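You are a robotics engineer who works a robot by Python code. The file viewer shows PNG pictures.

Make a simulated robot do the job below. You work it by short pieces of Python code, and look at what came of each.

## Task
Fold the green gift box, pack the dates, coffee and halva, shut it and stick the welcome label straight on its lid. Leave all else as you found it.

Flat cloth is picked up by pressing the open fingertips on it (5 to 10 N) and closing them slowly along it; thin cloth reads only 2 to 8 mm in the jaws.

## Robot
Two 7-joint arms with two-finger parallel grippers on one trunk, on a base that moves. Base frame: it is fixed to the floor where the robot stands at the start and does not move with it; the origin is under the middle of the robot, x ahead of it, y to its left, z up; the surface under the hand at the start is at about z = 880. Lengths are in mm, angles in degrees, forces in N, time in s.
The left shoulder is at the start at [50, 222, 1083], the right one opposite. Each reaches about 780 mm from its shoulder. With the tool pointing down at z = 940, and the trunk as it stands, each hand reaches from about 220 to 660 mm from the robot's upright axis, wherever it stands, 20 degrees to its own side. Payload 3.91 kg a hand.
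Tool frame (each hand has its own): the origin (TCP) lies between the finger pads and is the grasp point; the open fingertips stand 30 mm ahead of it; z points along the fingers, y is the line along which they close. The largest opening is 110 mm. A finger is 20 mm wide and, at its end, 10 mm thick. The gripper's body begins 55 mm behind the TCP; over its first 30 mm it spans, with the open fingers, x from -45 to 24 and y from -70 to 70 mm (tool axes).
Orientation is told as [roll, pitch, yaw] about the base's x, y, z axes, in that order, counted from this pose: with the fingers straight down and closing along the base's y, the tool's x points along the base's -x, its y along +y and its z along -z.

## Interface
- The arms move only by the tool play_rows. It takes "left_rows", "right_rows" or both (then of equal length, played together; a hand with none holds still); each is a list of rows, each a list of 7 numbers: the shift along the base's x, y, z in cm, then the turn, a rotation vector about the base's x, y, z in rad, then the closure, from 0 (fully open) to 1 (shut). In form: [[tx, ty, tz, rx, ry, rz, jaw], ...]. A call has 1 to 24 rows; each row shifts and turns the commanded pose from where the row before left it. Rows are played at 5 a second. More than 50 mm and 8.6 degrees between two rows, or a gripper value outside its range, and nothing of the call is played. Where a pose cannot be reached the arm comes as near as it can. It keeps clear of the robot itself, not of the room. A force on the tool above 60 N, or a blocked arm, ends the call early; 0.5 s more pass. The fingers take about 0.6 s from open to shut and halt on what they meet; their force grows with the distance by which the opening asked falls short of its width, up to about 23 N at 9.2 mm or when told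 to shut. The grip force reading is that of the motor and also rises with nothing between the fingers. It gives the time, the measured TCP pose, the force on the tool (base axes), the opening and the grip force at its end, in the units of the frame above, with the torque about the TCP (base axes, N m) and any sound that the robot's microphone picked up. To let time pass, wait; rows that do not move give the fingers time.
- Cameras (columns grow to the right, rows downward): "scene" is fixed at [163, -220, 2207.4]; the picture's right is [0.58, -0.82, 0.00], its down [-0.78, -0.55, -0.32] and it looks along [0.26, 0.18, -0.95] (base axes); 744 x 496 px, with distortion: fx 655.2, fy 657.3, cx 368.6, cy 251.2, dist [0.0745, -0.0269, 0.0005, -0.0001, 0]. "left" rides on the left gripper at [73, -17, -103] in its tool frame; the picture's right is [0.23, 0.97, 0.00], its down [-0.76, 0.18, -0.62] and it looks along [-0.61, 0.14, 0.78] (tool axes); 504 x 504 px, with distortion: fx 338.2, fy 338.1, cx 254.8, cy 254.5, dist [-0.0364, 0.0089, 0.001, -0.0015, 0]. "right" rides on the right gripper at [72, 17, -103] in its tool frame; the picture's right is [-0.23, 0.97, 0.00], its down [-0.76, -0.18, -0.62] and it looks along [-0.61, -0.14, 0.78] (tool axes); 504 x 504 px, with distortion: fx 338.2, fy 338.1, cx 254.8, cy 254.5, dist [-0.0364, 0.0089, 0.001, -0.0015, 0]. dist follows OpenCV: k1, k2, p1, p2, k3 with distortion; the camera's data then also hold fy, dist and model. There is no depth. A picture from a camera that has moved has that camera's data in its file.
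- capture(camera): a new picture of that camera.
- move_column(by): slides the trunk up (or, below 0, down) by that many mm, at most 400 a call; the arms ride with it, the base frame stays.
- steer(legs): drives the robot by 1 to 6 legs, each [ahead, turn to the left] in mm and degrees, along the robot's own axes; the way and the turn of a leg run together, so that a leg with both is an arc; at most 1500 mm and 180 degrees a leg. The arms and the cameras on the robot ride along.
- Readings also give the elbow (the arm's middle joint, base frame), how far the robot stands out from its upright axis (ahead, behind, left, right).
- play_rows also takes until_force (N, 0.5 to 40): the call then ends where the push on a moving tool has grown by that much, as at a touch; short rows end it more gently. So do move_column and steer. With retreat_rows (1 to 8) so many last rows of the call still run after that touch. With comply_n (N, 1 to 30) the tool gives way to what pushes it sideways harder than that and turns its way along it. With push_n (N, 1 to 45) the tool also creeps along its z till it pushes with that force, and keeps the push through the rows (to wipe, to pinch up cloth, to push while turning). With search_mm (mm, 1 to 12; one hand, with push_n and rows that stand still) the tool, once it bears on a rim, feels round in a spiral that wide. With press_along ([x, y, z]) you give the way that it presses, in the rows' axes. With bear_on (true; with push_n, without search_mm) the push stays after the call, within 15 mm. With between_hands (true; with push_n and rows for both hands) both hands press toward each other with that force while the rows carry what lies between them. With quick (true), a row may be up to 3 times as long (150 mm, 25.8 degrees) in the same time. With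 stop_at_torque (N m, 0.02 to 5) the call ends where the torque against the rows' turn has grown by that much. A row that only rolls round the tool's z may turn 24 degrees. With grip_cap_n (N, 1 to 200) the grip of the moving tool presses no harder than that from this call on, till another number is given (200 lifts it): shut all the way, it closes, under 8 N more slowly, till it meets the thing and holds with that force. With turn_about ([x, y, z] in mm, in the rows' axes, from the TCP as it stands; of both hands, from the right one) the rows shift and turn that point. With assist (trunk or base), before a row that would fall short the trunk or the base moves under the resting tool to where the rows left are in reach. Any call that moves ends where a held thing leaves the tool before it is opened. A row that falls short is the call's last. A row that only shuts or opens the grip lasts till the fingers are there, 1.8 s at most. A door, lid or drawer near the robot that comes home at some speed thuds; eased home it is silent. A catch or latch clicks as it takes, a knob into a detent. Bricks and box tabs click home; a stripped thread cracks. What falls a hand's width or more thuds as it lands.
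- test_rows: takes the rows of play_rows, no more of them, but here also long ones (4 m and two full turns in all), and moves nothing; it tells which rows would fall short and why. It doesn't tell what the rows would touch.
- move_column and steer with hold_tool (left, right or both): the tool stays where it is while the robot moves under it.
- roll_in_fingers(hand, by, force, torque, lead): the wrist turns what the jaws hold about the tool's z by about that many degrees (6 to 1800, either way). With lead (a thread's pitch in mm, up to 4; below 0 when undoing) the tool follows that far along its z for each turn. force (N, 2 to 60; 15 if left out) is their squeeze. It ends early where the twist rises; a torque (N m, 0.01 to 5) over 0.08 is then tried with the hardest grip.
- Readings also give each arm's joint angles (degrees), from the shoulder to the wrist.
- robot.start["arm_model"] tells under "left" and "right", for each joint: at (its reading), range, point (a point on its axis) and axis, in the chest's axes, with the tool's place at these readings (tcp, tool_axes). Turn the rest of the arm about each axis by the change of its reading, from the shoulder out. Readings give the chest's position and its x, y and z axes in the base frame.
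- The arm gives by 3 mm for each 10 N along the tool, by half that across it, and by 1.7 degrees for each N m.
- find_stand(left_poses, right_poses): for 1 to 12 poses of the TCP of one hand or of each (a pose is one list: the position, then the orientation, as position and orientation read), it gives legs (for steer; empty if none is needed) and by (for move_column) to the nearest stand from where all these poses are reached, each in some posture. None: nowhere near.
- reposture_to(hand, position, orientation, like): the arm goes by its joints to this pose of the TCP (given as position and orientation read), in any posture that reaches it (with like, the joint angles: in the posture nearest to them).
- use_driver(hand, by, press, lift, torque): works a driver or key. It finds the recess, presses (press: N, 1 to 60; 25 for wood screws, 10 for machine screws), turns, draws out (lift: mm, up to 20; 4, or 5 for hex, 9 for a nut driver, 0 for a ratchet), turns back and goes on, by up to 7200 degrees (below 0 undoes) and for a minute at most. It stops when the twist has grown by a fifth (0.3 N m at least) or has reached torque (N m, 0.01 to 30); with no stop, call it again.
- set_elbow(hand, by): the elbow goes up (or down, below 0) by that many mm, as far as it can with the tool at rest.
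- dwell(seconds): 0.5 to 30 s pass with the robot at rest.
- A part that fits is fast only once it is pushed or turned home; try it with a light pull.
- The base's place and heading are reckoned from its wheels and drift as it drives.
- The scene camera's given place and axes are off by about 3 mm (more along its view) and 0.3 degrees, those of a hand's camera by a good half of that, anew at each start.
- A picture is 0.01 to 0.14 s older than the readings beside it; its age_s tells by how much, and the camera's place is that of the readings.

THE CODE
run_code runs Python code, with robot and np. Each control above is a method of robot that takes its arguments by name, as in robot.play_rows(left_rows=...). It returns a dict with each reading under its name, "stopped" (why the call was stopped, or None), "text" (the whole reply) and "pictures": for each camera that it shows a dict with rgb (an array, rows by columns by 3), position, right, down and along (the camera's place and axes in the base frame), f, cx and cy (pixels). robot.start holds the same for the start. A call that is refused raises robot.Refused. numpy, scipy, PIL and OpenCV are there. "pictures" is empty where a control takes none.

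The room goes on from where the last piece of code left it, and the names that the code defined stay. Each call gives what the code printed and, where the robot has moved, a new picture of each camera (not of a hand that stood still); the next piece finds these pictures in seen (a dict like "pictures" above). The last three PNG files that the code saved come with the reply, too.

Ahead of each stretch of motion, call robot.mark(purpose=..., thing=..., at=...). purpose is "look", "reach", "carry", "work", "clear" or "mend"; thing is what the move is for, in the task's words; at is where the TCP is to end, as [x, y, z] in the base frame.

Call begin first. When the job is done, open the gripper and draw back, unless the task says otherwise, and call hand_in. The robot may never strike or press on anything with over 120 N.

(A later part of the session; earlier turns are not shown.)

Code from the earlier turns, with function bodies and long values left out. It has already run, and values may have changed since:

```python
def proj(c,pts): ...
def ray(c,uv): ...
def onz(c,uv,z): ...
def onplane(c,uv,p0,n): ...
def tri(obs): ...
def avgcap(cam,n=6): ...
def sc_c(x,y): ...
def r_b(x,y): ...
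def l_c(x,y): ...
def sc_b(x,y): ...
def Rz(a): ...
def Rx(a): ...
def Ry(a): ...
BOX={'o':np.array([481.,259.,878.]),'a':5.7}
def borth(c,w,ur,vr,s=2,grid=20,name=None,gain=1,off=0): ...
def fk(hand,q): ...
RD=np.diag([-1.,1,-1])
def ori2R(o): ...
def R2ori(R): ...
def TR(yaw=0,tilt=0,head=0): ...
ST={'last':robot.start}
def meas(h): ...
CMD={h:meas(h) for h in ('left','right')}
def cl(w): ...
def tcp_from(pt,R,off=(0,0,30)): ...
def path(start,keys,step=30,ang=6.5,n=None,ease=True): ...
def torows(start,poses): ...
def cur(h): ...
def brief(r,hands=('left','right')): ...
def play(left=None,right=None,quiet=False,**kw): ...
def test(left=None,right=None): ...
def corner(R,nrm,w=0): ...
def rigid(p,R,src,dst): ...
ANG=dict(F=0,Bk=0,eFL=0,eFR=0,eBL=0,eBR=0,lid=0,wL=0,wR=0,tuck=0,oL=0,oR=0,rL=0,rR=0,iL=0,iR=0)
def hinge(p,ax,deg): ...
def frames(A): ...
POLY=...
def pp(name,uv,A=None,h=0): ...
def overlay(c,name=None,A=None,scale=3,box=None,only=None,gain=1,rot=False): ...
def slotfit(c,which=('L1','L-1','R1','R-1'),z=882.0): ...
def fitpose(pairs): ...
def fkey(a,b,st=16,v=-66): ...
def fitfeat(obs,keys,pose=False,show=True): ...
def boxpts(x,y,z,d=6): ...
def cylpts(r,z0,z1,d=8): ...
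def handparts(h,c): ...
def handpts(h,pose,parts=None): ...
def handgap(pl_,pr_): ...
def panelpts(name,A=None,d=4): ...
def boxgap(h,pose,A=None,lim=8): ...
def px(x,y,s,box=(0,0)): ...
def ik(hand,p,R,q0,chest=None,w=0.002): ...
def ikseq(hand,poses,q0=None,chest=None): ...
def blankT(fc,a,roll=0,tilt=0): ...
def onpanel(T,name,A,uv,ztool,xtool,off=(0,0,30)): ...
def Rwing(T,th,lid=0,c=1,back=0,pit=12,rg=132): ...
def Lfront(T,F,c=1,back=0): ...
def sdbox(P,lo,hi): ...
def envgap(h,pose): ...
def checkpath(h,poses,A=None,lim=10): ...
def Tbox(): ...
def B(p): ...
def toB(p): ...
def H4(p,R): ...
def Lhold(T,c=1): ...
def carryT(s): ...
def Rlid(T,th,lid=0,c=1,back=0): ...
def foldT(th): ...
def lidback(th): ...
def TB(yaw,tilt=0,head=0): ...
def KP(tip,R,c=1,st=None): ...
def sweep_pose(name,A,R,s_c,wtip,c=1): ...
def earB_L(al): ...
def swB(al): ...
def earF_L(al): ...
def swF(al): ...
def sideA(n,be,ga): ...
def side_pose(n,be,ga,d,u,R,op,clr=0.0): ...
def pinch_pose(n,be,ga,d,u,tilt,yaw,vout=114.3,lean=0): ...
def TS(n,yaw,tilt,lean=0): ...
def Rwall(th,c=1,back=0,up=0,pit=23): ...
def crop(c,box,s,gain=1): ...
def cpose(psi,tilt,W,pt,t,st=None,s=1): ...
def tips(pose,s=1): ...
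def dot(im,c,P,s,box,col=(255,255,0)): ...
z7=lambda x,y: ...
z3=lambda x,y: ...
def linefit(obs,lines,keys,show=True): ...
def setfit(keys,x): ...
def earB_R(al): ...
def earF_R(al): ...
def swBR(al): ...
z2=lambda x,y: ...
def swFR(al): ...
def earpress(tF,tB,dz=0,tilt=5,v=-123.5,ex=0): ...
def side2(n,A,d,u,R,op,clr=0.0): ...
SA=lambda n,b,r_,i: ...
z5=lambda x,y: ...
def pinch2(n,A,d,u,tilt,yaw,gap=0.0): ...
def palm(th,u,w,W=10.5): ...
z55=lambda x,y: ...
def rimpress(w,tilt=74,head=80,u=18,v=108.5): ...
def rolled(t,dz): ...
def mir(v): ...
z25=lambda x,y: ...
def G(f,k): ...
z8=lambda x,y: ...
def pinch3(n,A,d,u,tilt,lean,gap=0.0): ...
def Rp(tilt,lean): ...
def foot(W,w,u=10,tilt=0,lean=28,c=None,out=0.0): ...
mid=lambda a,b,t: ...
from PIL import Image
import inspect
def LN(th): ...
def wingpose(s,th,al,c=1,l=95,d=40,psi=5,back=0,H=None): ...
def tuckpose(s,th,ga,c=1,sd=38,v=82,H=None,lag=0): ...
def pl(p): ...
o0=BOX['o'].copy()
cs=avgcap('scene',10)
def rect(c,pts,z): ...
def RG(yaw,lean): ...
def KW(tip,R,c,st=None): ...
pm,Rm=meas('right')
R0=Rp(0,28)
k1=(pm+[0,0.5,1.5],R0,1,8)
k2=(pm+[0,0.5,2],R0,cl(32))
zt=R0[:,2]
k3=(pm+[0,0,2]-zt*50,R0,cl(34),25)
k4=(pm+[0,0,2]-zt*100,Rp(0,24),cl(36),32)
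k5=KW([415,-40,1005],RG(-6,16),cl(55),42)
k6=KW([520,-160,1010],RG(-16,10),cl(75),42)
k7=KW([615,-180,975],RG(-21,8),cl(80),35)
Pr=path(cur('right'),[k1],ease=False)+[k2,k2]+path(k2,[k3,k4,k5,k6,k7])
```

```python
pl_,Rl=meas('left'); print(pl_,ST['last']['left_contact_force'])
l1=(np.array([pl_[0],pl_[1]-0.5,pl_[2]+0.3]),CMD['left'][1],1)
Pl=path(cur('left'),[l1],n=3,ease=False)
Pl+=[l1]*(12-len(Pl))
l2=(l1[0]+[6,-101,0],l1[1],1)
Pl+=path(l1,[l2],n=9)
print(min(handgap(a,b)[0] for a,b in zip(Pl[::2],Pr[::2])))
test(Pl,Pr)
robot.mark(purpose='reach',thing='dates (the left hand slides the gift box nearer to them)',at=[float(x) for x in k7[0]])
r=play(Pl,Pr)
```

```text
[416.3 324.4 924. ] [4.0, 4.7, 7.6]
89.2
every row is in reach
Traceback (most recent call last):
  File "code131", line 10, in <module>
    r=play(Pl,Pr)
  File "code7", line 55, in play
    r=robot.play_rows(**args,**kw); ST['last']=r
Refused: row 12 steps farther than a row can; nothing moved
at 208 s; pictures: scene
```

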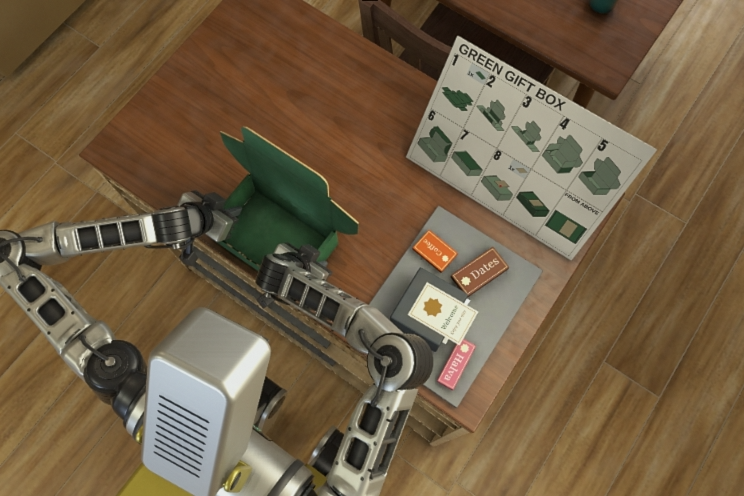

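```python
def maxstep(start,P):
    r=np.array(torows(start,P)); return round(np.linalg.norm(r[:,:3],axis=1).max()*10,1),round(np.degrees(np.linalg.norm(r[:,3:6],axis=1).max()),1)
def spath(start,keys,**kw):
    P=path(start,keys,**kw); n=len(P)
    while True:
        a,b=maxstep(start,P)
        if a<48 and b<8.3: return P
        n+=1; kw['n']=n; P=path(start,keys,**kw)
Pr=path(cur('right'),[k1],ease=False)+[k2,k2]+spath(k2,[k3,k4,k5,k6,k7])
Pl=path(cur('left'),[l1],n=3,ease=False); Pl+=[l1]*(len(Pr)-9-len(Pl)); Pl+=path(l1,[l2],n=9)
print(len(Pr),maxstep(CMD['right'],Pr),min(handgap(a,b)[0] for a,b in zip(Pl[::2],Pr[::2])))
r=play(Pl,Pr)
```

```text
22 (np.float64(47.1), np.float64(2.7)) 89.2
t 213.3 stopped: None
  left tcp [422.8 226.6 925.5] ori [0.4, -36.3, 0.0] tipB [16.4 13.2 21.3] F [0.8, 0.7, 0.1] T [-0.07, 0.14, -0.04] w 8.9 g 23.3 err [0.5 3.7 1.2]
     q [77.3, 65.5, -76.5, 135.2, -126.4, 82.3, -110.0] elb [187.6, 484.2, 1051.0]
  right tcp [ 609.9 -177.6 1004.3] ori [-0.7, -7.6, -20.7] tipB [ 192.9 -391.5   94.6] F [0.1, 0.5, 1.4] T [0.0, -0.05, -0.01] w 82.1 g 0.0 err [-1.2  0.9 -0.4]
     q [106.5, 17.4, -101.5, 48.2, -80.3, 91.4, -129.6] elb [332.1, -295.0, 1158.2]
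  >> left joints allow a turn about the tool's z of: [60.0, -320.0]
  >> right joints allow a turn about the tool's z of: [300.0, -40.0]
  chest [0.8, 0.8, 1078.7]
at 213 s; pictures: scene, right, left
```

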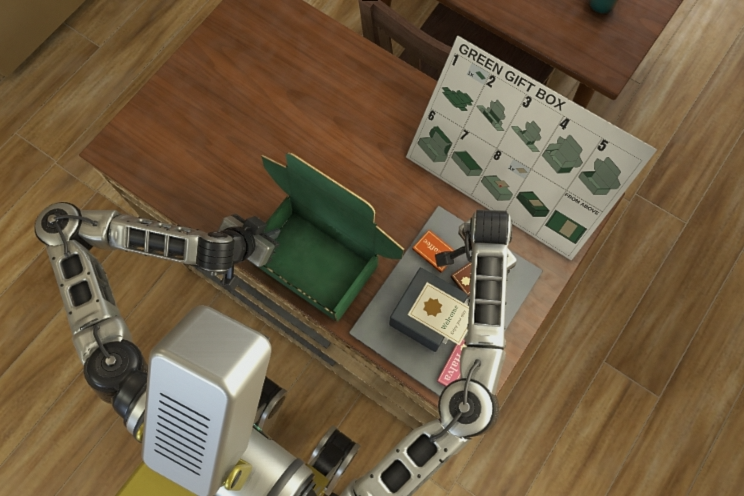

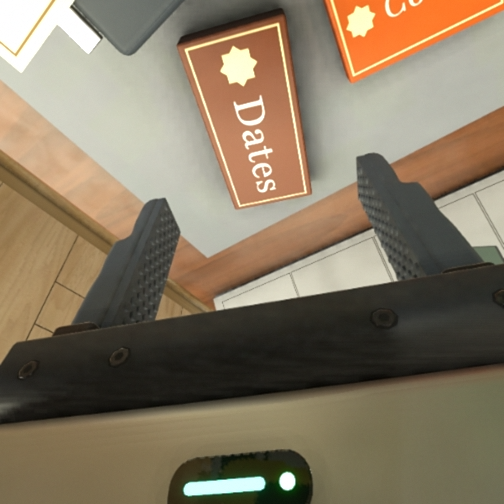

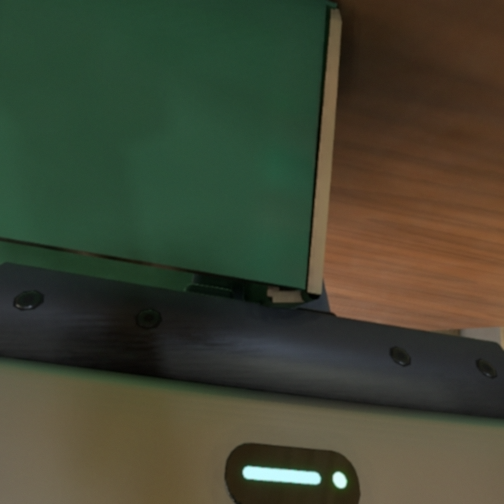

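```python
CMD['left']=meas('left'); CMD['right']=meas('right')
BOX['o'][:2]=(430.5,116)
cs=avgcap('scene',8); cr=avgcap('right',4)
overlay(cs,'a.png',scale=6,box=(245,145,415,330),gain=1.3)
Image.fromarray(crop(cr,(150,0,400,230),4)).save('b.png')
Image.fromarray(crop(cs,(245,145,415,330),6,1.4)).save('c.png')
```

```text
at 213 s; pictures: a.png, b.png, c.png
```

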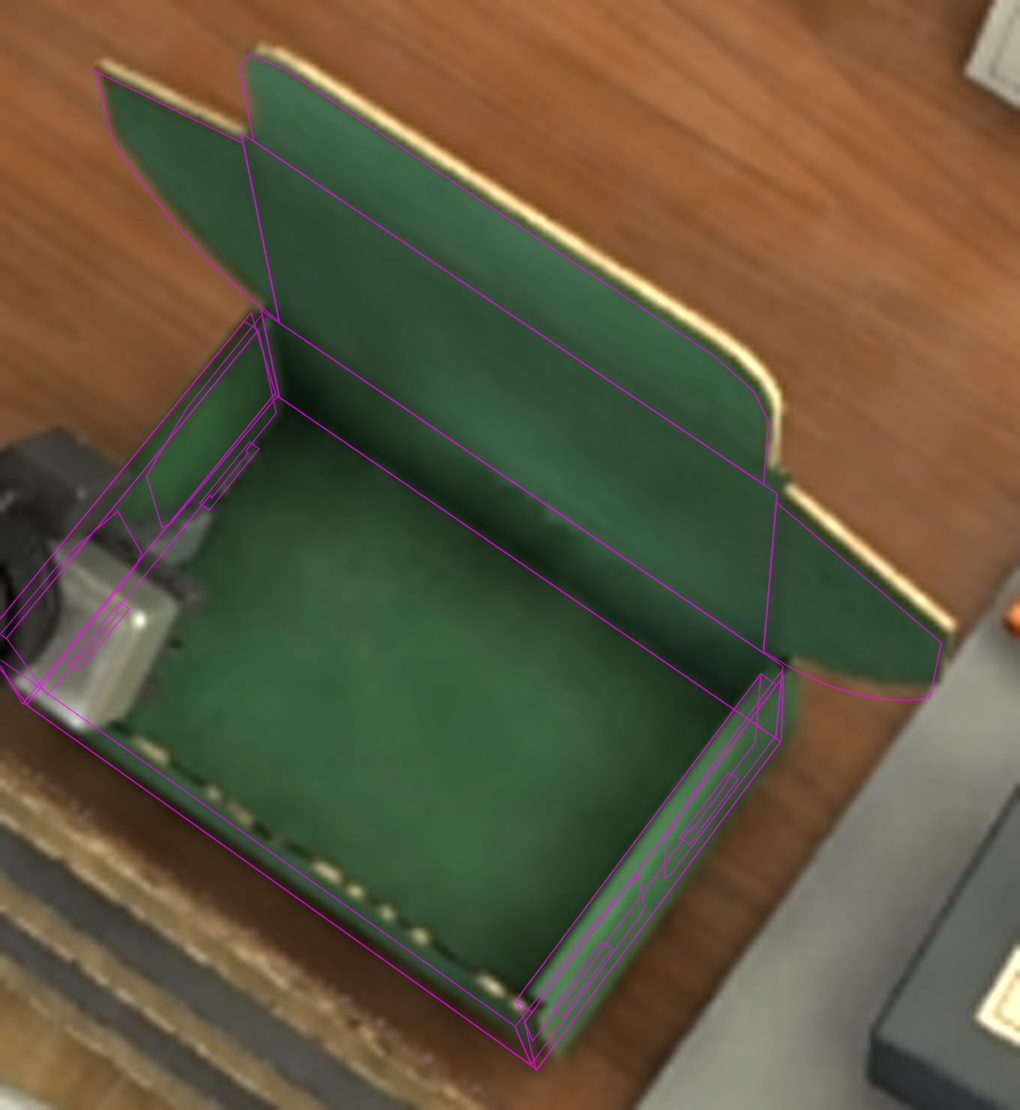

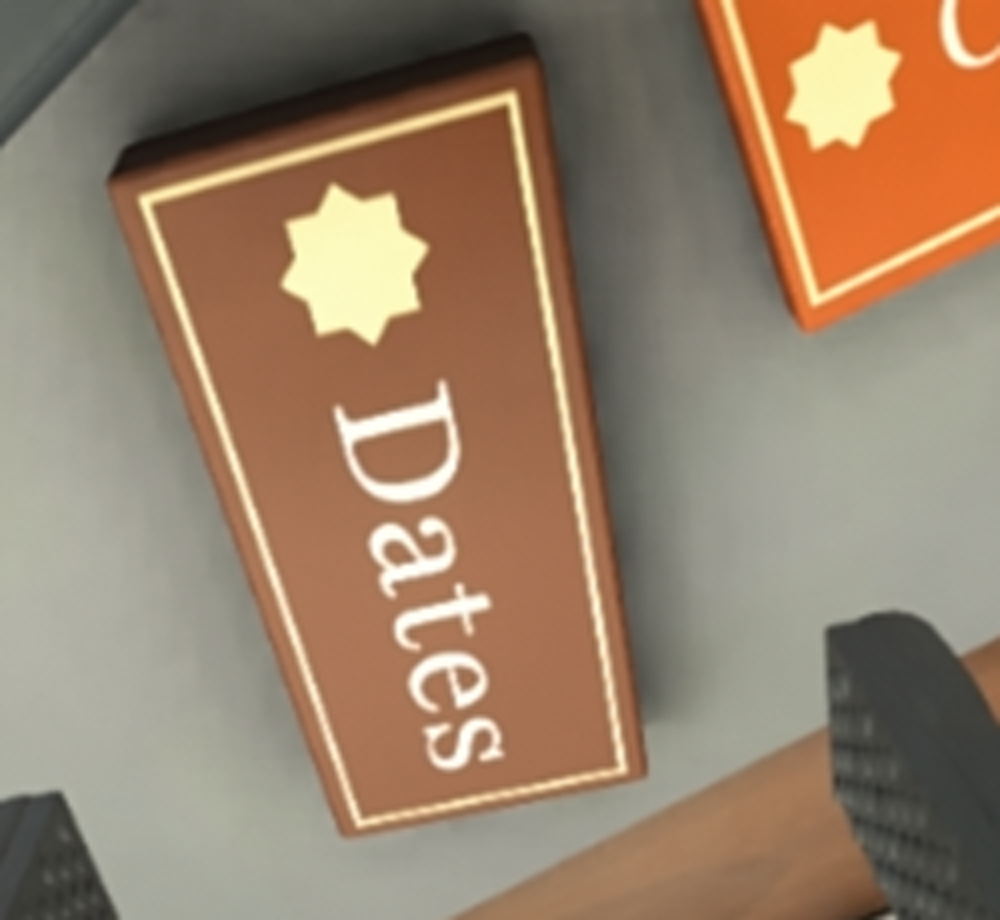

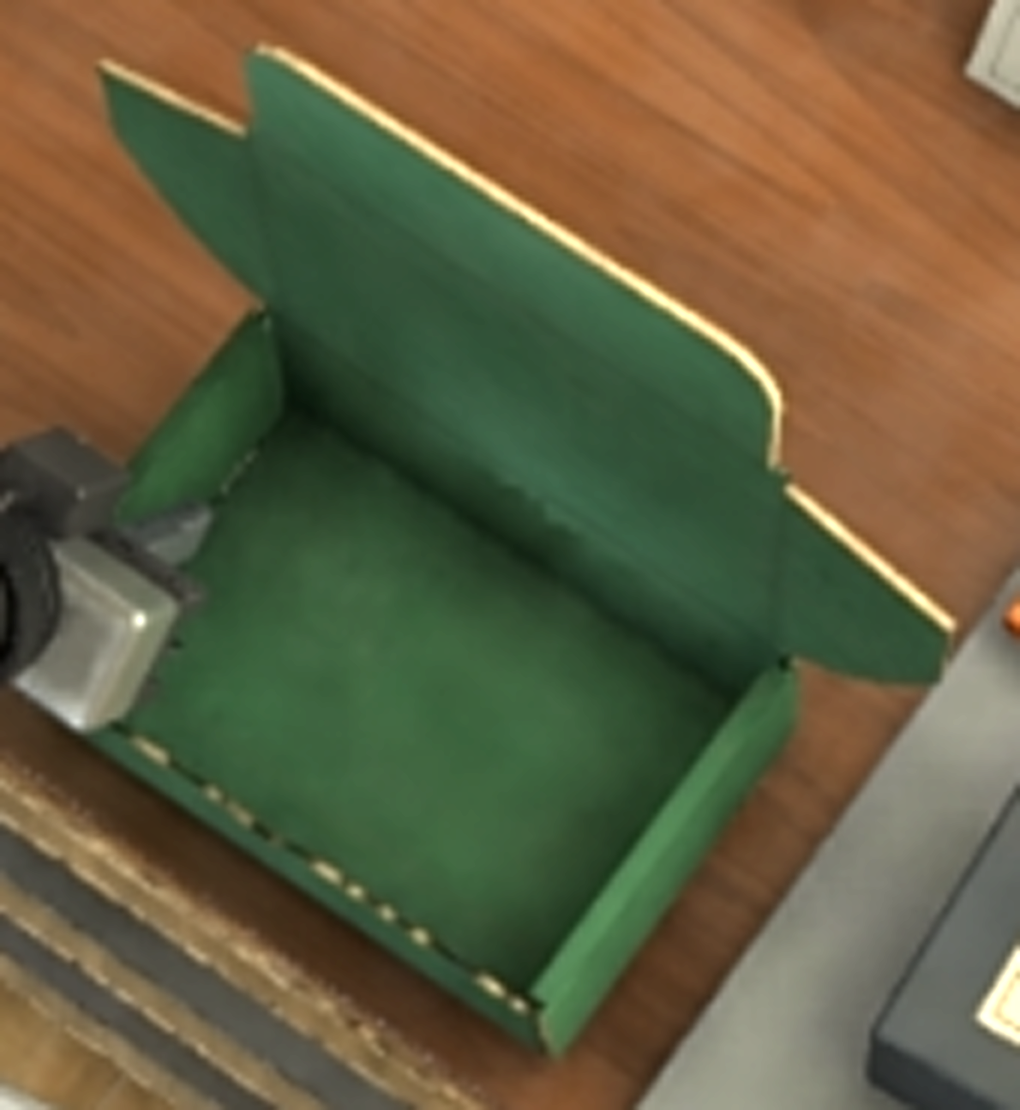

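```python
hp=[px(*p,4,(150,0)) for p in [(648,778),(343,838),(110,186),(543,60)]]
sp=[px(*p,8,(400,220)) for p in [(742,214),(873,374),(545,601),(414,443)]]
for z in (892,896,900,904): rect(cr,hp,z)
for a,b in zip(hp,sp):
    try: print(tri([(cr,a),(cs,b)]))
    except Exception as e: print(tri(cr,a,cs,b))
# bottom corners under the top ones
for z in (896,900,904):
    top=onz(cr,np.array(hp[2:]),z)
    for zb in (880,884,888):
        bot=top.copy(); bot[:,2]=zb; print(z,zb,((proj(cr,bot)-[150,0]+.5)*4-.5).round(0).tolist())
o=(245,145)
obs=[(cs,'wL',(255,165.5),px(101,66,6,o),-1),(cs,'wR',(255,-165.5),px(953,631,6,o),-1),(cs,'wR',(277,-102.5),px(786,487,6,o),-1),(cs,'wL',(277,102.5),px(246,134,6,o),-1),
 (cs,'oR',(-72,-112.7),px(556,1060,6,o),-2),(cs,'oR',(72,-112.7),px(800,716,6,o),-2),(cs,'oL',(72,186),px(255,310,6,o),-2),(cs,'oR',(72,-186),px(792,660,6,o),-2)]
print(POLY['oR'])
x=fitfeat(obs,['Bk'],pose=True)
```

```text
ctr [ 621.4 -181.2  892. ] e1 58.7 -110.3 e2 114.8 159.5
ctr [ 619.7 -180.2  896. ] e1 57.5 -110.3 e2 112.5 159.5
ctr [ 618.1 -179.2  900. ] e1 56.4 -110.3 e2 110.3 159.5
ctr [ 616.4 -178.1  904. ] e1 55.3 -110.3 e2 108.0 159.5
(array([ 680.9, -174. ,  896.6]), [array([-2.2, -0.4]), array([-0.2, -0.7])])
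(array([ 661.8, -226.3,  896.9]), [array([0., 0.]), array([-0.,  0.])])
(array([ 558.8, -188.2,  898.5]), [array([0.6, 4.8]), array([-1. ,  0.4])])
(array([ 582.4, -135.7,  876.2]), [array([-1.7,  4.8]), array([-1.1,  0.1])])
896 880 [[126.0, 154.0], [533.0, 35.0]]
896 884 [[123.0, 162.0], [535.0, 41.0]]
896 888 [[118.0, 170.0], [538.0, 47.0]]
900 880 [[131.0, 146.0], [530.0, 28.0]]
900 884 [[127.0, 153.0], [533.0, 34.0]]
900 888 [[123.0, 161.0], [535.0, 40.0]]
904 880 [[135.0, 138.0], [528.0, 22.0]]
904 884 [[131.0, 145.0], [530.0, 28.0]]
904 888 [[127.0, 153.0], [532.0, 34.0]]
[(-72.5, -112.7), (-72.5, -186), (72.5, -186), (72.5, -112.7)]
{'Bk': np.float64(88.3), 'x': np.float64(436.3), 'y': np.float64(115.1), 'a': np.float64(0.3)} res [-0.7 -0.1 -0.1 -1.  -0.1  0.2  0.2  0.4  0.4 -0.3 -0.6  1.9 -0.4 -1.5  1.2  0.5]
at 213 s; pictures: none, as the robot has not moved
```

```python
Image.fromarray(crop(cr,(330,130,504,300),6,1.6)).save('a.png')
Image.fromarray(crop(cr,(40,180,214,350),6,1.6)).save('b.png')
```

```text
at 213 s; pictures: a.png, b.png
```

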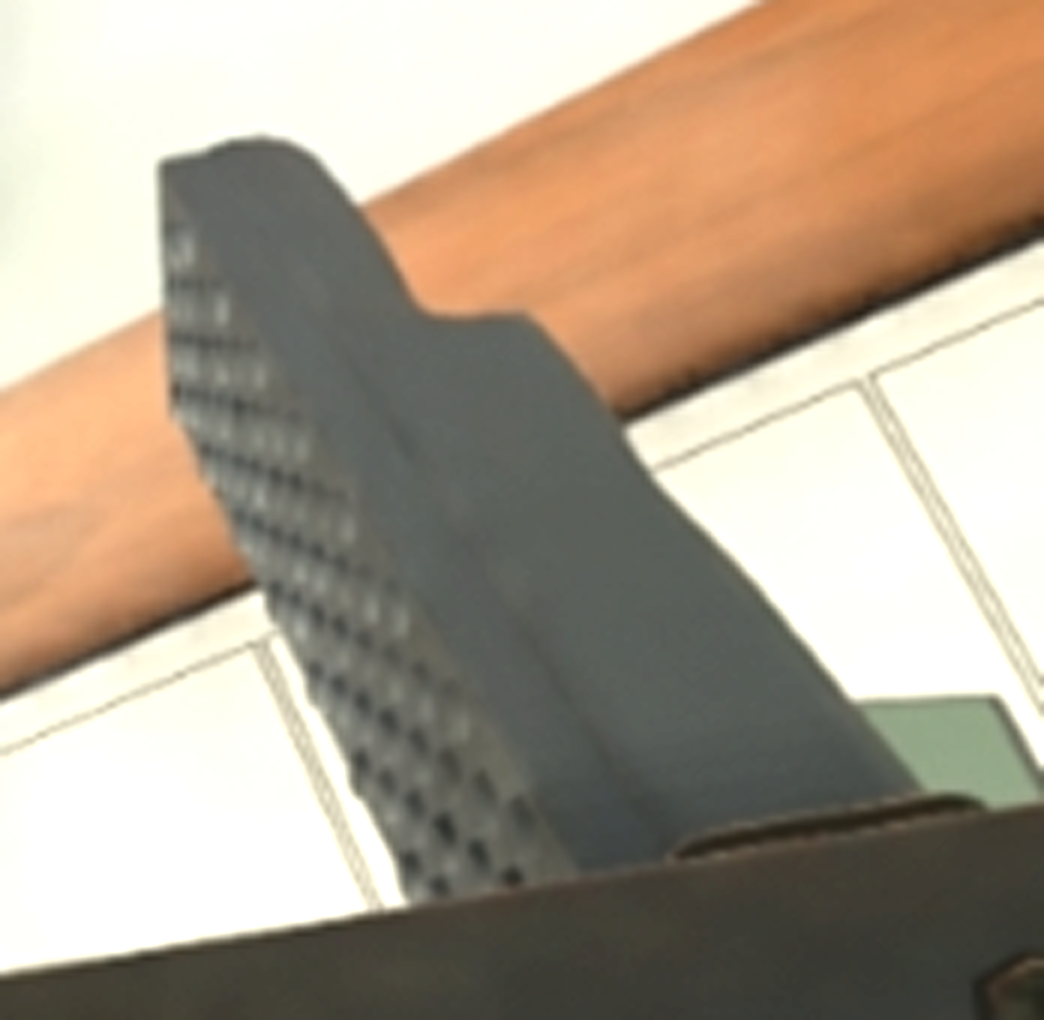

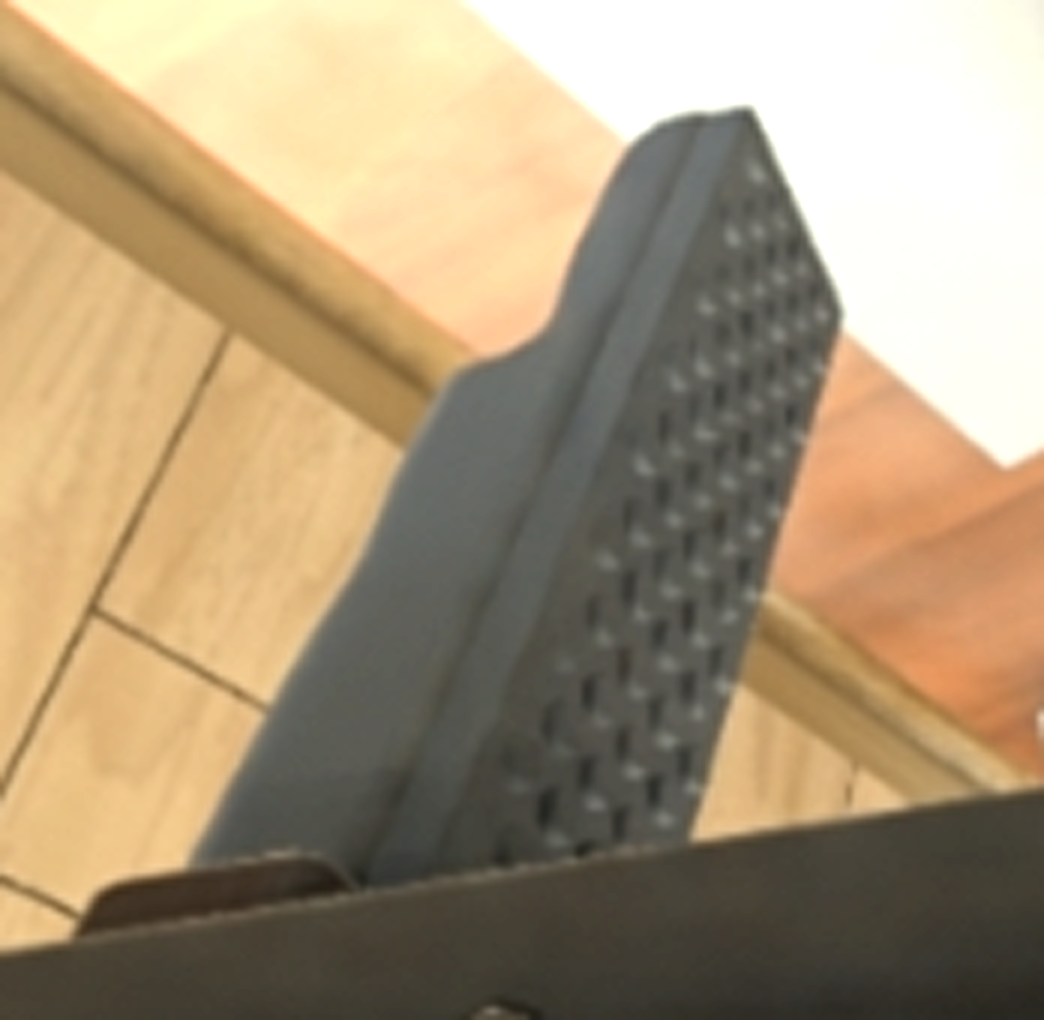

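```python
p,R=meas('right')
for o,pts in (((330,130),[(160,165),(310,150),(420,312),(525,315),(660,485),(740,560),(920,790),(575,865),(680,850),(985,805)]),((40,180),[(750,108),(640,135),(550,330),(455,372),(362,560),(190,865),(440,860),(85,925)])):
    Q=onplane(cr,np.array([px(*q,6,o) for q in pts]),p+R[:,0]*10,R[:,0])
    print(((Q-p)@R).round(1)[:,1:].tolist())
```

```text
[[46.4, 30.5], [55.9, 28.0], [55.2, 4.1], [60.3, 1.5], [60.0, -17.0], [60.7, -24.1], [60.4, -40.9], [46.3, -41.9], [50.4, -42.0], [62.2, -42.4]]
[[-38.3, 31.0], [-47.0, 30.6], [-46.4, 4.9], [-52.3, 2.1], [-51.6, -16.3], [-52.2, -38.7], [-37.8, -41.1], [-56.6, -41.6]]
at 213 s; pictures: none, as the robot has not moved
```

```python
BOX['o'][:2]=(433,116.2); BOX['a']=0.3; ANG['Bk']=88.3
def capR(n=4):
    c=dict(avgcap('right',n)); c['position']=np.array(c['position'])-4.2*meas('right')[1][:,1]; return c
cr=capR(); d0=rect(cr,hp,899)
Rg=RG(-20.4,8)
g=KW([619.5,-182.5,888],Rg,cl(78),22)
Pr=spath(cur('right'),[g]); Pr+=[(g[0],Rg,cl(47))]*3
pl_,Rl=meas('left'); zt=Rl[:,2]
a1=(pl_+[0,0,1.5],Rl,cl(32))
a2=(pl_+[0,0,4]-zt*45,Rl,cl(34),25); a3=(pl_+[0,2,10]-zt*85,Rp(0,32),cl(36),32)
a4=KW([415,320,1020],RG(25,18),cl(36),42); a5=KW([450,390,1075],RG(60,8),cl(36),42)
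Pl=[a1,a1]+spath(a1,[a2,a3,a4,a5],ang=7.5)
checkpath('left',Pl,lim=5); checkpath('right',Pr); test(Pl,Pr+[Pr[-1]]*(len(Pl)-len(Pr))); print(len(Pl),len(Pr))
```

```text
ctr [ 617.  -183.3  899. ] e1 56.7 -110.3 e2 110.9 159.5
0 [('body', 'oL', 3.8), ('body', 'rL', 2.0), ('body', 'iL', 1.7)]
1 [('body', 'oL', 3.8), ('body', 'rL', 2.0), ('body', 'iL', 1.7)]
left 16 {'stand': 241, 'table': 17, 'tray': 199, 'card': 326}
right 9 {'stand': 18, 'table': 7, 'tray': -13, 'card': 111}
every row is in reach
16 9
at 213 s; pictures: scene
```

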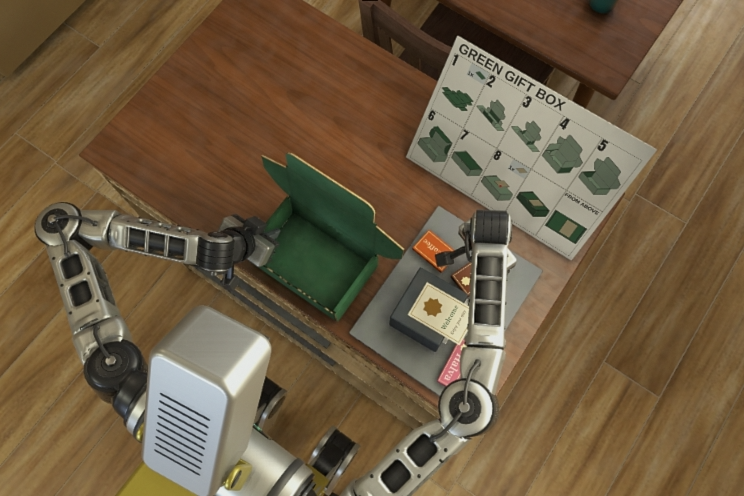

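```python
g=KW([619,-183,888],Rg,cl(75),20)
Pr=spath(cur('right'),[g]); Pr+=[(g[0],Rg,cl(47))]*3
Pl=[a1,a1]+spath(a1,[a2,a3,a4,a5],ang=7.5)
n1=len(Pr)
robot.mark(purpose='reach',thing='dates',at=[float(x) for x in g[0]])
r=play(Pl[:n1],Pr)
Plrest=Pl[n1:]
w0=r['right_width']
if r['stopped'] is None and 50<w0<60:
    c=cl(47); Rpl=RG(0.3,8)
    ks=[KW([619,-183,935],Rg,c,25),KW([595,-182,992],RG(-18,8),c,35),KW([470,-150,1002],RG(-8,8),c,42),KW([422,-50,1002],RG(-1,8),c,42),KW([426,90,998],Rpl,c,42),KW([433,168,982],Rpl,c,32)]
    Pr=spath(cur('right'),ks)
    checkpath('right',Pr,lim=15)
    robot.mark(purpose='carry',thing='dates',at=[float(x) for x in ks[-1][0]])
    r=play(Plrest,Pr)
```

```text
t 215.7 stopped: None
  left tcp [ 394.3  293.1 1039.6] ori [-0.7, -21.4, 19.2] tipB [-27.3 180.3 131.7] F [-0.2, 1.0, 1.0] T [0.03, 0.03, 0.01] w 35.9 g 0.1 err [-2.9 -1.3  0.7]
     q [93.7, 67.4, -64.9, 123.5, -94.0, 106.6, -108.3] elb [179.5, 488.5, 1096.3]
  right tcp [ 614.4 -178.7  920.5] ori [0.1, -8.1, -20.4] tipB [ 183.8 -297.3   10.8] F [-1.4, -2.3, 4.5] T [-0.02, -0.01, 0.0] w 55.4 g 18.6 err [-0.7  2.8  2.8]
     q [98.3, 19.5, -103.1, 51.9, -83.8, 81.9, -127.8] elb [335.2, -304.0, 1119.1]
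  >> left joints allow a turn about the tool's z of: [60.0, -280.0]
  >> right joints allow a turn about the tool's z of: [300.0, -40.0]
  chest [0.1, 1.0, 1082.1]
right 17 {'stand': 26, 'table': 19, 'tray': -1, 'card': 118}
t 219.6 stopped: None
  left tcp [ 449.2  385.9 1105.9] ori [0.2, -8.1, 59.8] tipB [ 19.7 273.3 196.2] F [0.3, -0.3, -0.5] T [0.04, -0.02, 0.02] w 35.9 g 0.1 err [ 1.3 -0.5  1.2]
     q [119.3, 58.8, -90.4, 83.8, -85.6, 115.5, -96.0] elb [201.3, 467.0, 1161.8]
  right tcp [ 428.3  168.3 1012.5] ori [0.4, -7.9, 0.3] tipB [ -0.3  52.3 102.8] F [0.4, 0.2, -1.4] T [-0.02, 0.0, 0.01] w 55.4 g 19.0 err [-0.5  0.3  0.8]
     q [112.1, -19.6, -95.3, 54.7, -73.2, 89.3, -106.6] elb [301.0, -103.4, 1182.7]
  >> left joints allow a turn about the tool's z of: [70.0, -270.0]
  >> right joints allow a turn about the tool's z of: [170.0, -60.0]
  chest [-0.3, -0.2, 1080.6]
at 220 s; pictures: scene, right, left
```

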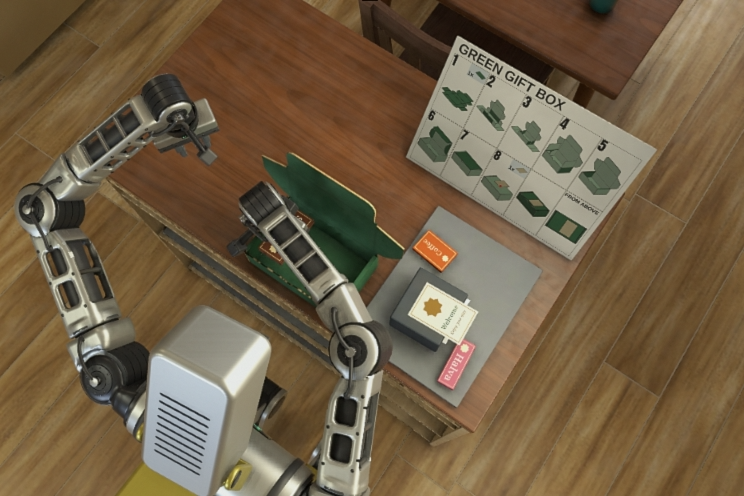

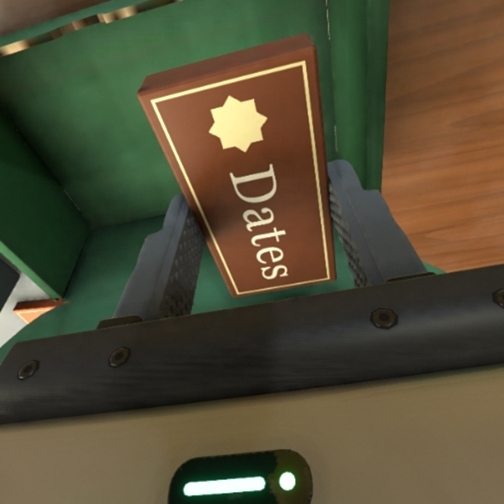

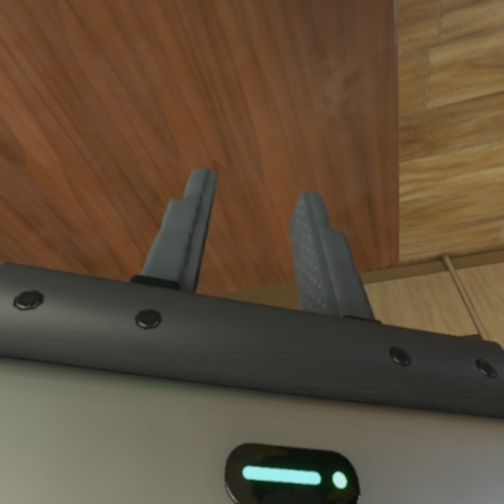

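```python
cr=capR()
overlay(cr,'a.png',scale=2,box=(0,0,504,340),gain=1.4,only=['base','F','Bk','oL','rL','iL','oR','rR','iR','slot'])
Image.fromarray(crop(cr,(100,0,440,320),3,1.5)).save('b.png')
```

```text
at 220 s; pictures: a.png, b.png
```

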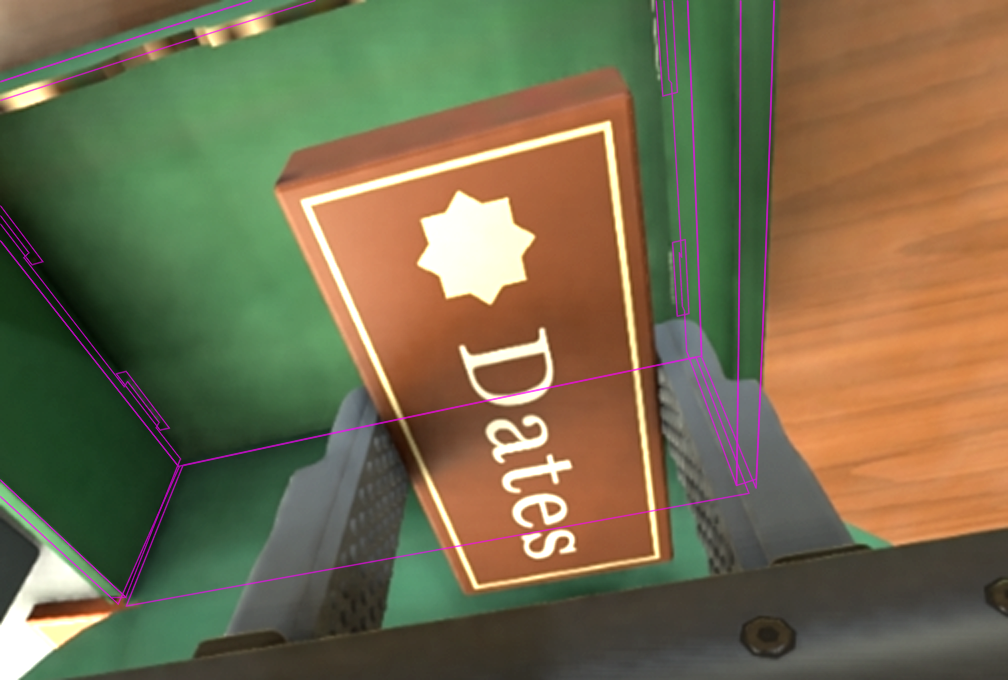

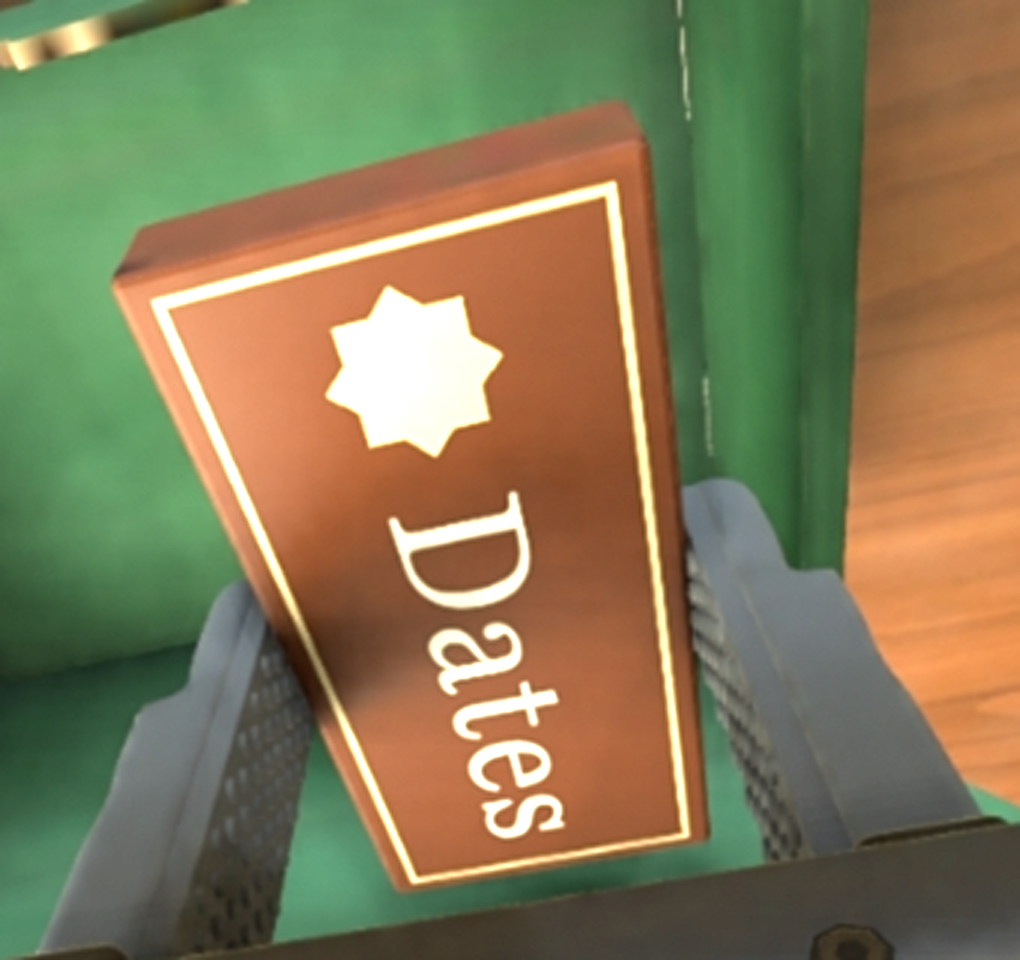

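```python
hp=[px(*p,3,(100,0)) for p in [(709,838),(398,892),(114,284),(646,140)]]
for z in (988,991,994): rect(cr,hp,z)
top=onz(cr,np.array(hp[2:]),991)
for zb in (972,975,978):
    bot=top.copy(); bot[:,2]=zb; print(zb,((proj(cr,bot)-[100,0]+.5)*3-.5).round(0).tolist())
print(toB(onz(cr,np.array([px(801,100,3,(100,0)),px(800,500,3,(100,0)),px(862,100,3,(100,0)),px(848,500,3,(100,0))]),955)).round(1))
```

```text
ctr [433.7 167.7 988. ] e1 58.5 -89.4 e2 114.9 -179.8
ctr [431.3 168.  991. ] e1 57.0 -89.4 e2 111.9 -179.8
ctr [429.  168.4 994. ] e1 55.5 -89.4 e2 108.9 -179.8
972 [[147.0, 223.0], [618.0, 93.0]]
975 [[142.0, 232.0], [622.0, 99.0]]
978 [[137.0, 241.0], [626.0, 106.0]]
[[-47.2 105.4  75. ]
 [ 13.5 105.3  75. ]
 [-45.5 113.2  75. ]
 [ 15.5 113.4  75. ]]
at 220 s; pictures: none, as the robot has not moved
```

```python
c=cl(47)
kd=KW([437.5,173.5,890.5],Rpl,c,16)
Pr=spath(cur('right'),[KW([436.5,173.3,955],Rpl,c,22),kd])
Pr+=[kd]
checkpath('right',Pr,lim=3)
robot.mark(purpose='carry',thing='dates',at=[float(x) for x in kd[0]])
r=play(right=Pr)
if r['stopped'] is None and abs(r['right_contact_force'][2])<15:
    co=cl(62); k0=(kd[0],kd[1],co)
    ks=[KW([436.5,173,945],Rpl,co,28),KW([432,160,988],RG(0,7),co,36),KW([424,40,1000],RG(-8,5),co,44),KW([418,-100,1002],RG(-28,3),cl(68),44),KW([490,-178,1003],RG(-58,0),cl(68),44),KW([590,-145,995],RG(-86,0),cl(68),40),KW([604,-84,975],RG(-96.7,0),cl(68),32)]
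    Pr=[k0,k0]+spath(k0,ks,ang=7.5)
    checkpath('right',Pr[4:],lim=22); print(len(Pr))
```

```text
right 8 {'stand': 188, 'table': 9, 'tray': 155, 'card': 303}
t 221.5 stopped: None
  right tcp [433.3 175.1 920.8] ori [0.4, -7.9, 0.3] tipB [ 4.7 59.1 11.1] F [0.6, 0.2, -0.9] T [-0.01, -0.01, -0.03] w 55.4 g 19.1 err [-0.   1.6  0.6]
     q [102.7, -20.9, -102.0, 56.5, -78.5, 80.8, -104.2] elb [314.5, -97.3, 1136.9]
  >> right joints allow a turn about the tool's z of: [280.0, -60.0]
  chest [-0.4, -0.2, 1080.6]
0 [('finger', 'oL', 17.8), ('finger', 'rL', 10.6), ('finger', 'iL', 9.9)]
right 20 {'stand': 19, 'table': 79, 'tray': 75, 'card': 141}
24
at 222 s; pictures: scene, right
```

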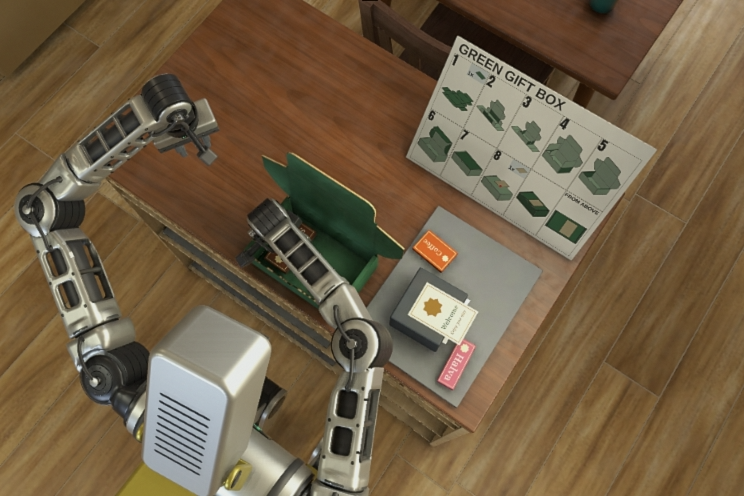

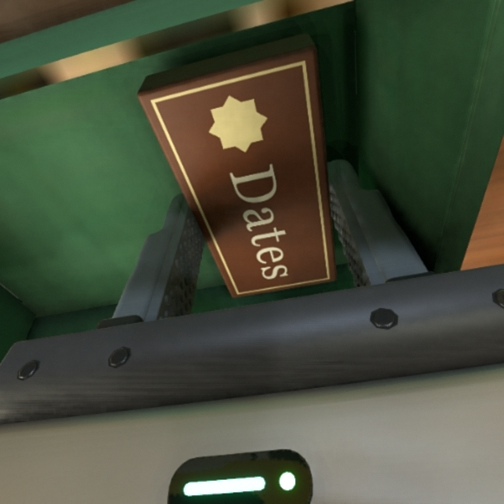

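```python
k00=(kd[0]+[0,-1,-1.3],kd[1],c); k0=(k00[0],kd[1],co)
ks[0]=KW([436.5,172,945],Rpl,co,28)
Pr=[k00,k0,k0]+spath(k0,ks,ang=7.5)
robot.mark(purpose='clear',thing='dates',at=[float(x) for x in ks[1][0]])
r=play(right=Pr[:3+4],quiet=True) if False else None
robot.mark(purpose='reach',thing='coffee (after letting go of the dates)',at=[float(x) for x in ks[-1][0]])
if len(Pr)>24: Pr=[k00,k0]+Pr[3:]
print(len(Pr))
r=play(right=Pr)
```

```text
24
t 226.9 stopped: None
  right tcp [ 606.1  -82.8 1005.2] ori [-0.2, 0.1, -96.3] tipB [ 172.  -199.8   95.2] F [-0.1, 0.4, 1.2] T [0.01, -0.03, -0.01] w 68.6 g 0.1 err [2.1 1.2 0.2]
     q [104.4, -4.8, -105.8, 18.9, -69.2, 98.3, -60.4] elb [334.8, -179.2, 1147.3]
  >> right joints allow a turn about the tool's z of: [230.0, -110.0]
  chest [-0.4, -0.3, 1080.2]
at 227 s; pictures: scene, right
```

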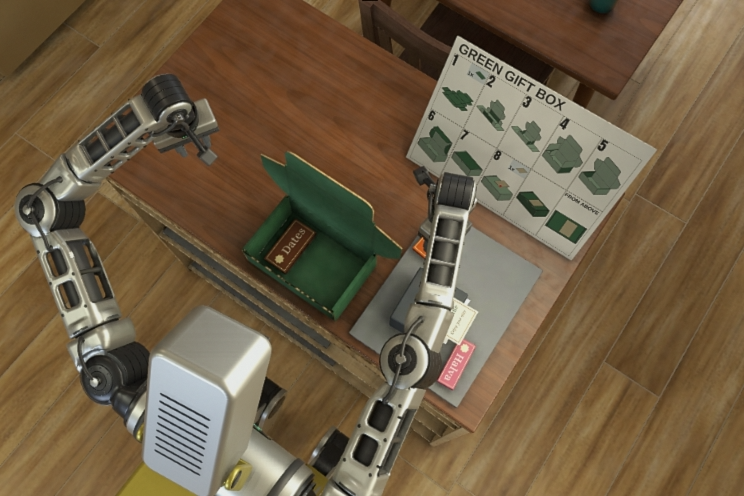

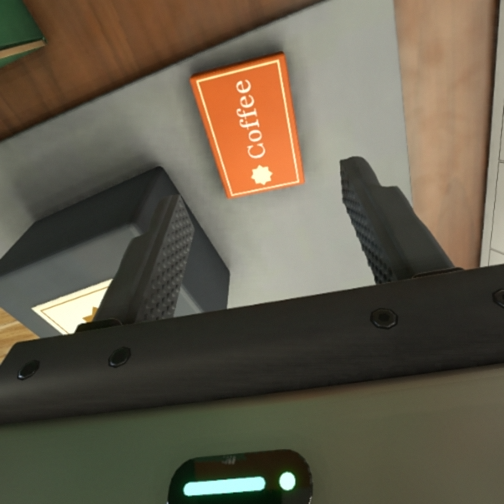

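```python
cs=avgcap('scene',8); cr=capR()
Image.fromarray(crop(cs,(235,145,415,330),6,1.4)).save('a.png')
Image.fromarray(crop(cr,(120,30,340,280),4,1.3)).save('b.png')
```

```text
at 227 s; pictures: a.png, b.png
```

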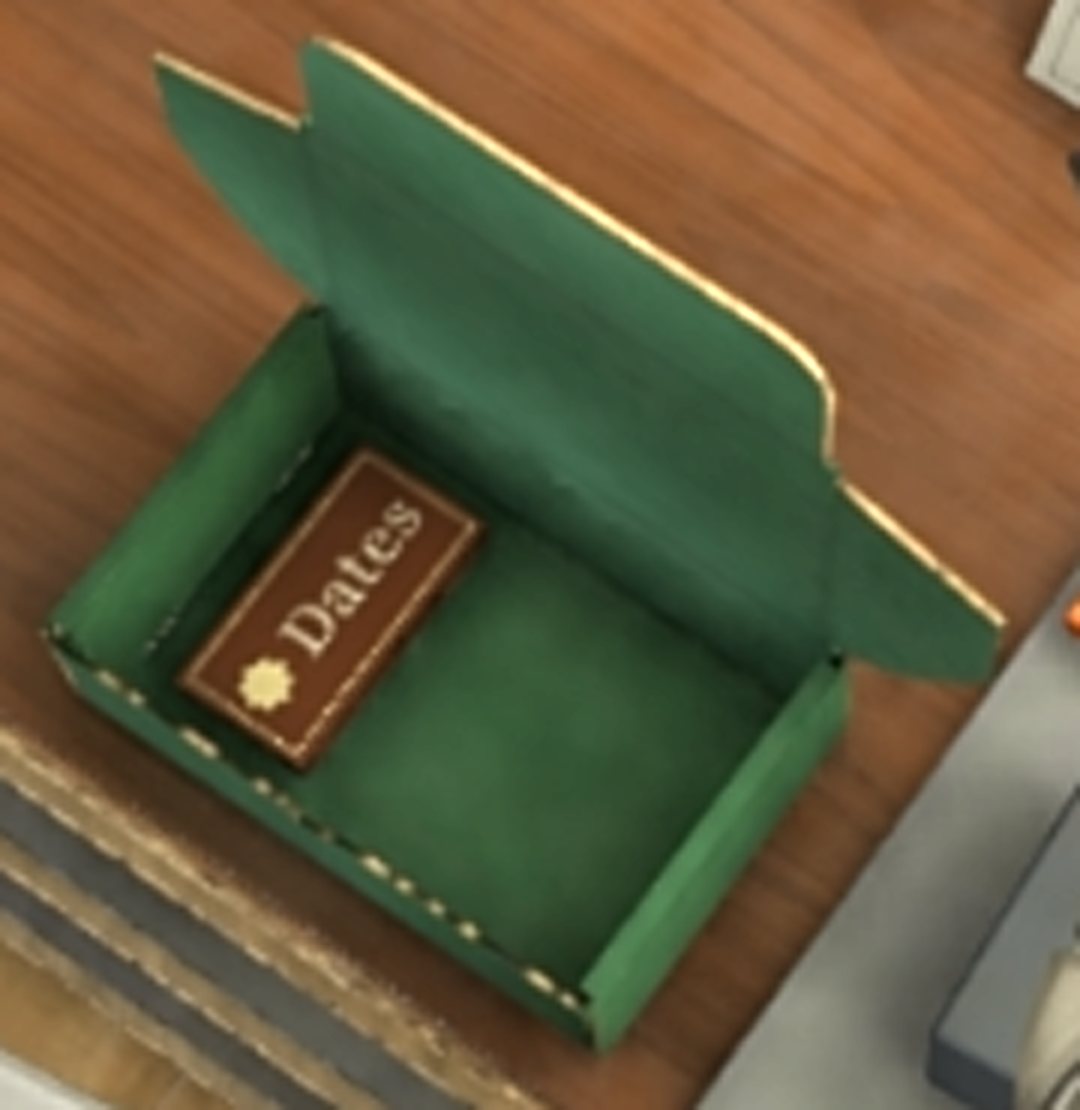

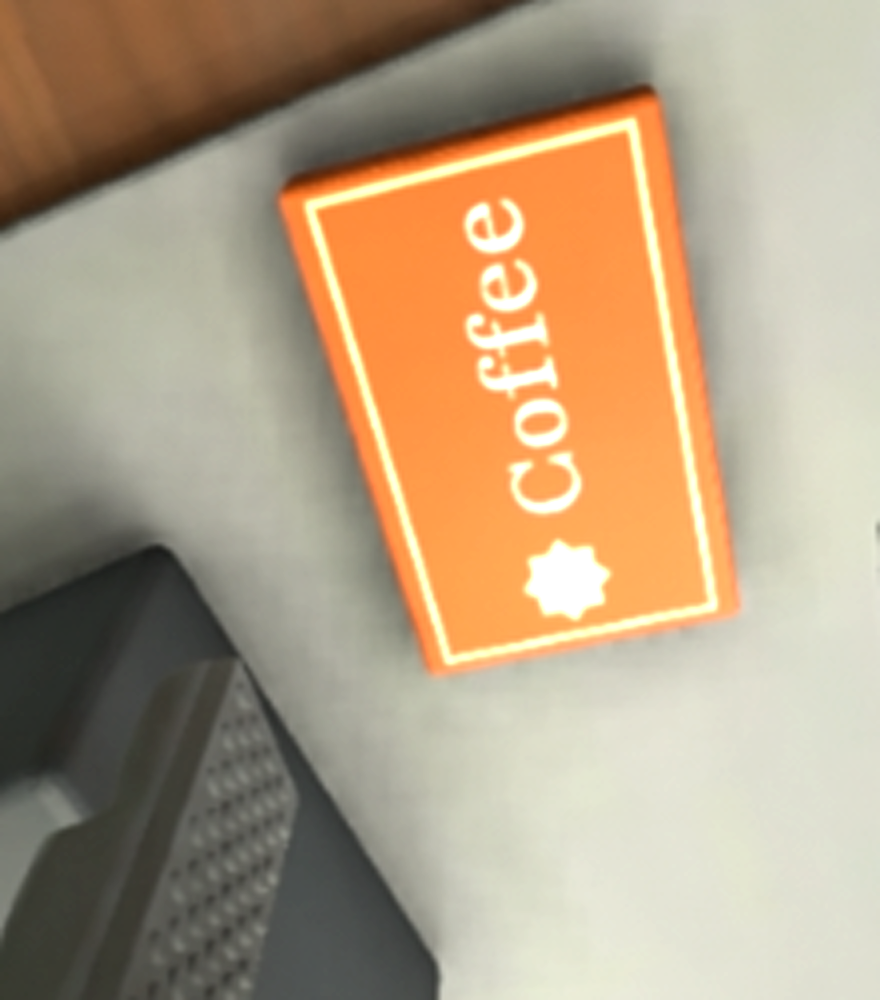

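```python
o=(235,145)
obs=[(cs,'wL',(255,165.5),px(156,58,6,o),-1),(cs,'wR',(255,-165.5),px(1004,626,6,o),-1),(cs,'wR',(277,-102.5),px(838,482,6,o),-1),(cs,'wL',(277,102.5),px(300,127,6,o),-1),
 (cs,'oR',(-72,-112.7),px(604,1054,6,o),-2),(cs,'oR',(72,-112.7),px(850,712,6,o),-2),(cs,'oL',(72,186),px(308,304,6,o),-2),(cs,'oR',(72,-186),px(843,655,6,o),-2)]
x=fitfeat(obs,['Bk'],pose=True)
rect(cs,[px(*p,6,o) for p in [(362,447),(487,524),(299,762),(177,684)]],899)
hp=[px(*p,4,(120,30)) for p in [(740,612),(432,678),(280,197),(660,96)]]
for z in (894,897,900): rect(cr,hp,z)
print(onz(cr,np.array([px(165,545,4,(120,30)),px(440,975,4,(120,30))]),884).round(1))
print(onz(cr,np.array([px(45,775,4,(120,30))]),958).round(1))
```

```text
{'Bk': np.float64(88.1), 'x': np.float64(436.3), 'y': np.float64(118.8), 'a': np.float64(-0.0)} res [-0.8 -0.2 -0.2 -0.9 -0.2  0.   0.2  0.2  0.6 -0.2 -0.3  2.  -0.4 -1.6  1.2  0.7]
ctr [435.7 174.9 899. ] e1 52.9 -87.7 e2 107.7 179.9
ctr [600.3 -80.7 894. ] e1 56.0 174.0 e2 81.2 83.4
ctr [600.7 -79.8 897. ] e1 55.2 174.0 e2 80.0 83.4
ctr [601.  -78.8 900. ] e1 54.4 174.0 e2 78.9 83.4
[[ 530.6  -82.6  884. ]
 [ 538.2 -192.9  884. ]]
[[531.  -82.8 958. ]]
at 227 s; pictures: none, as the robot has not moved
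```

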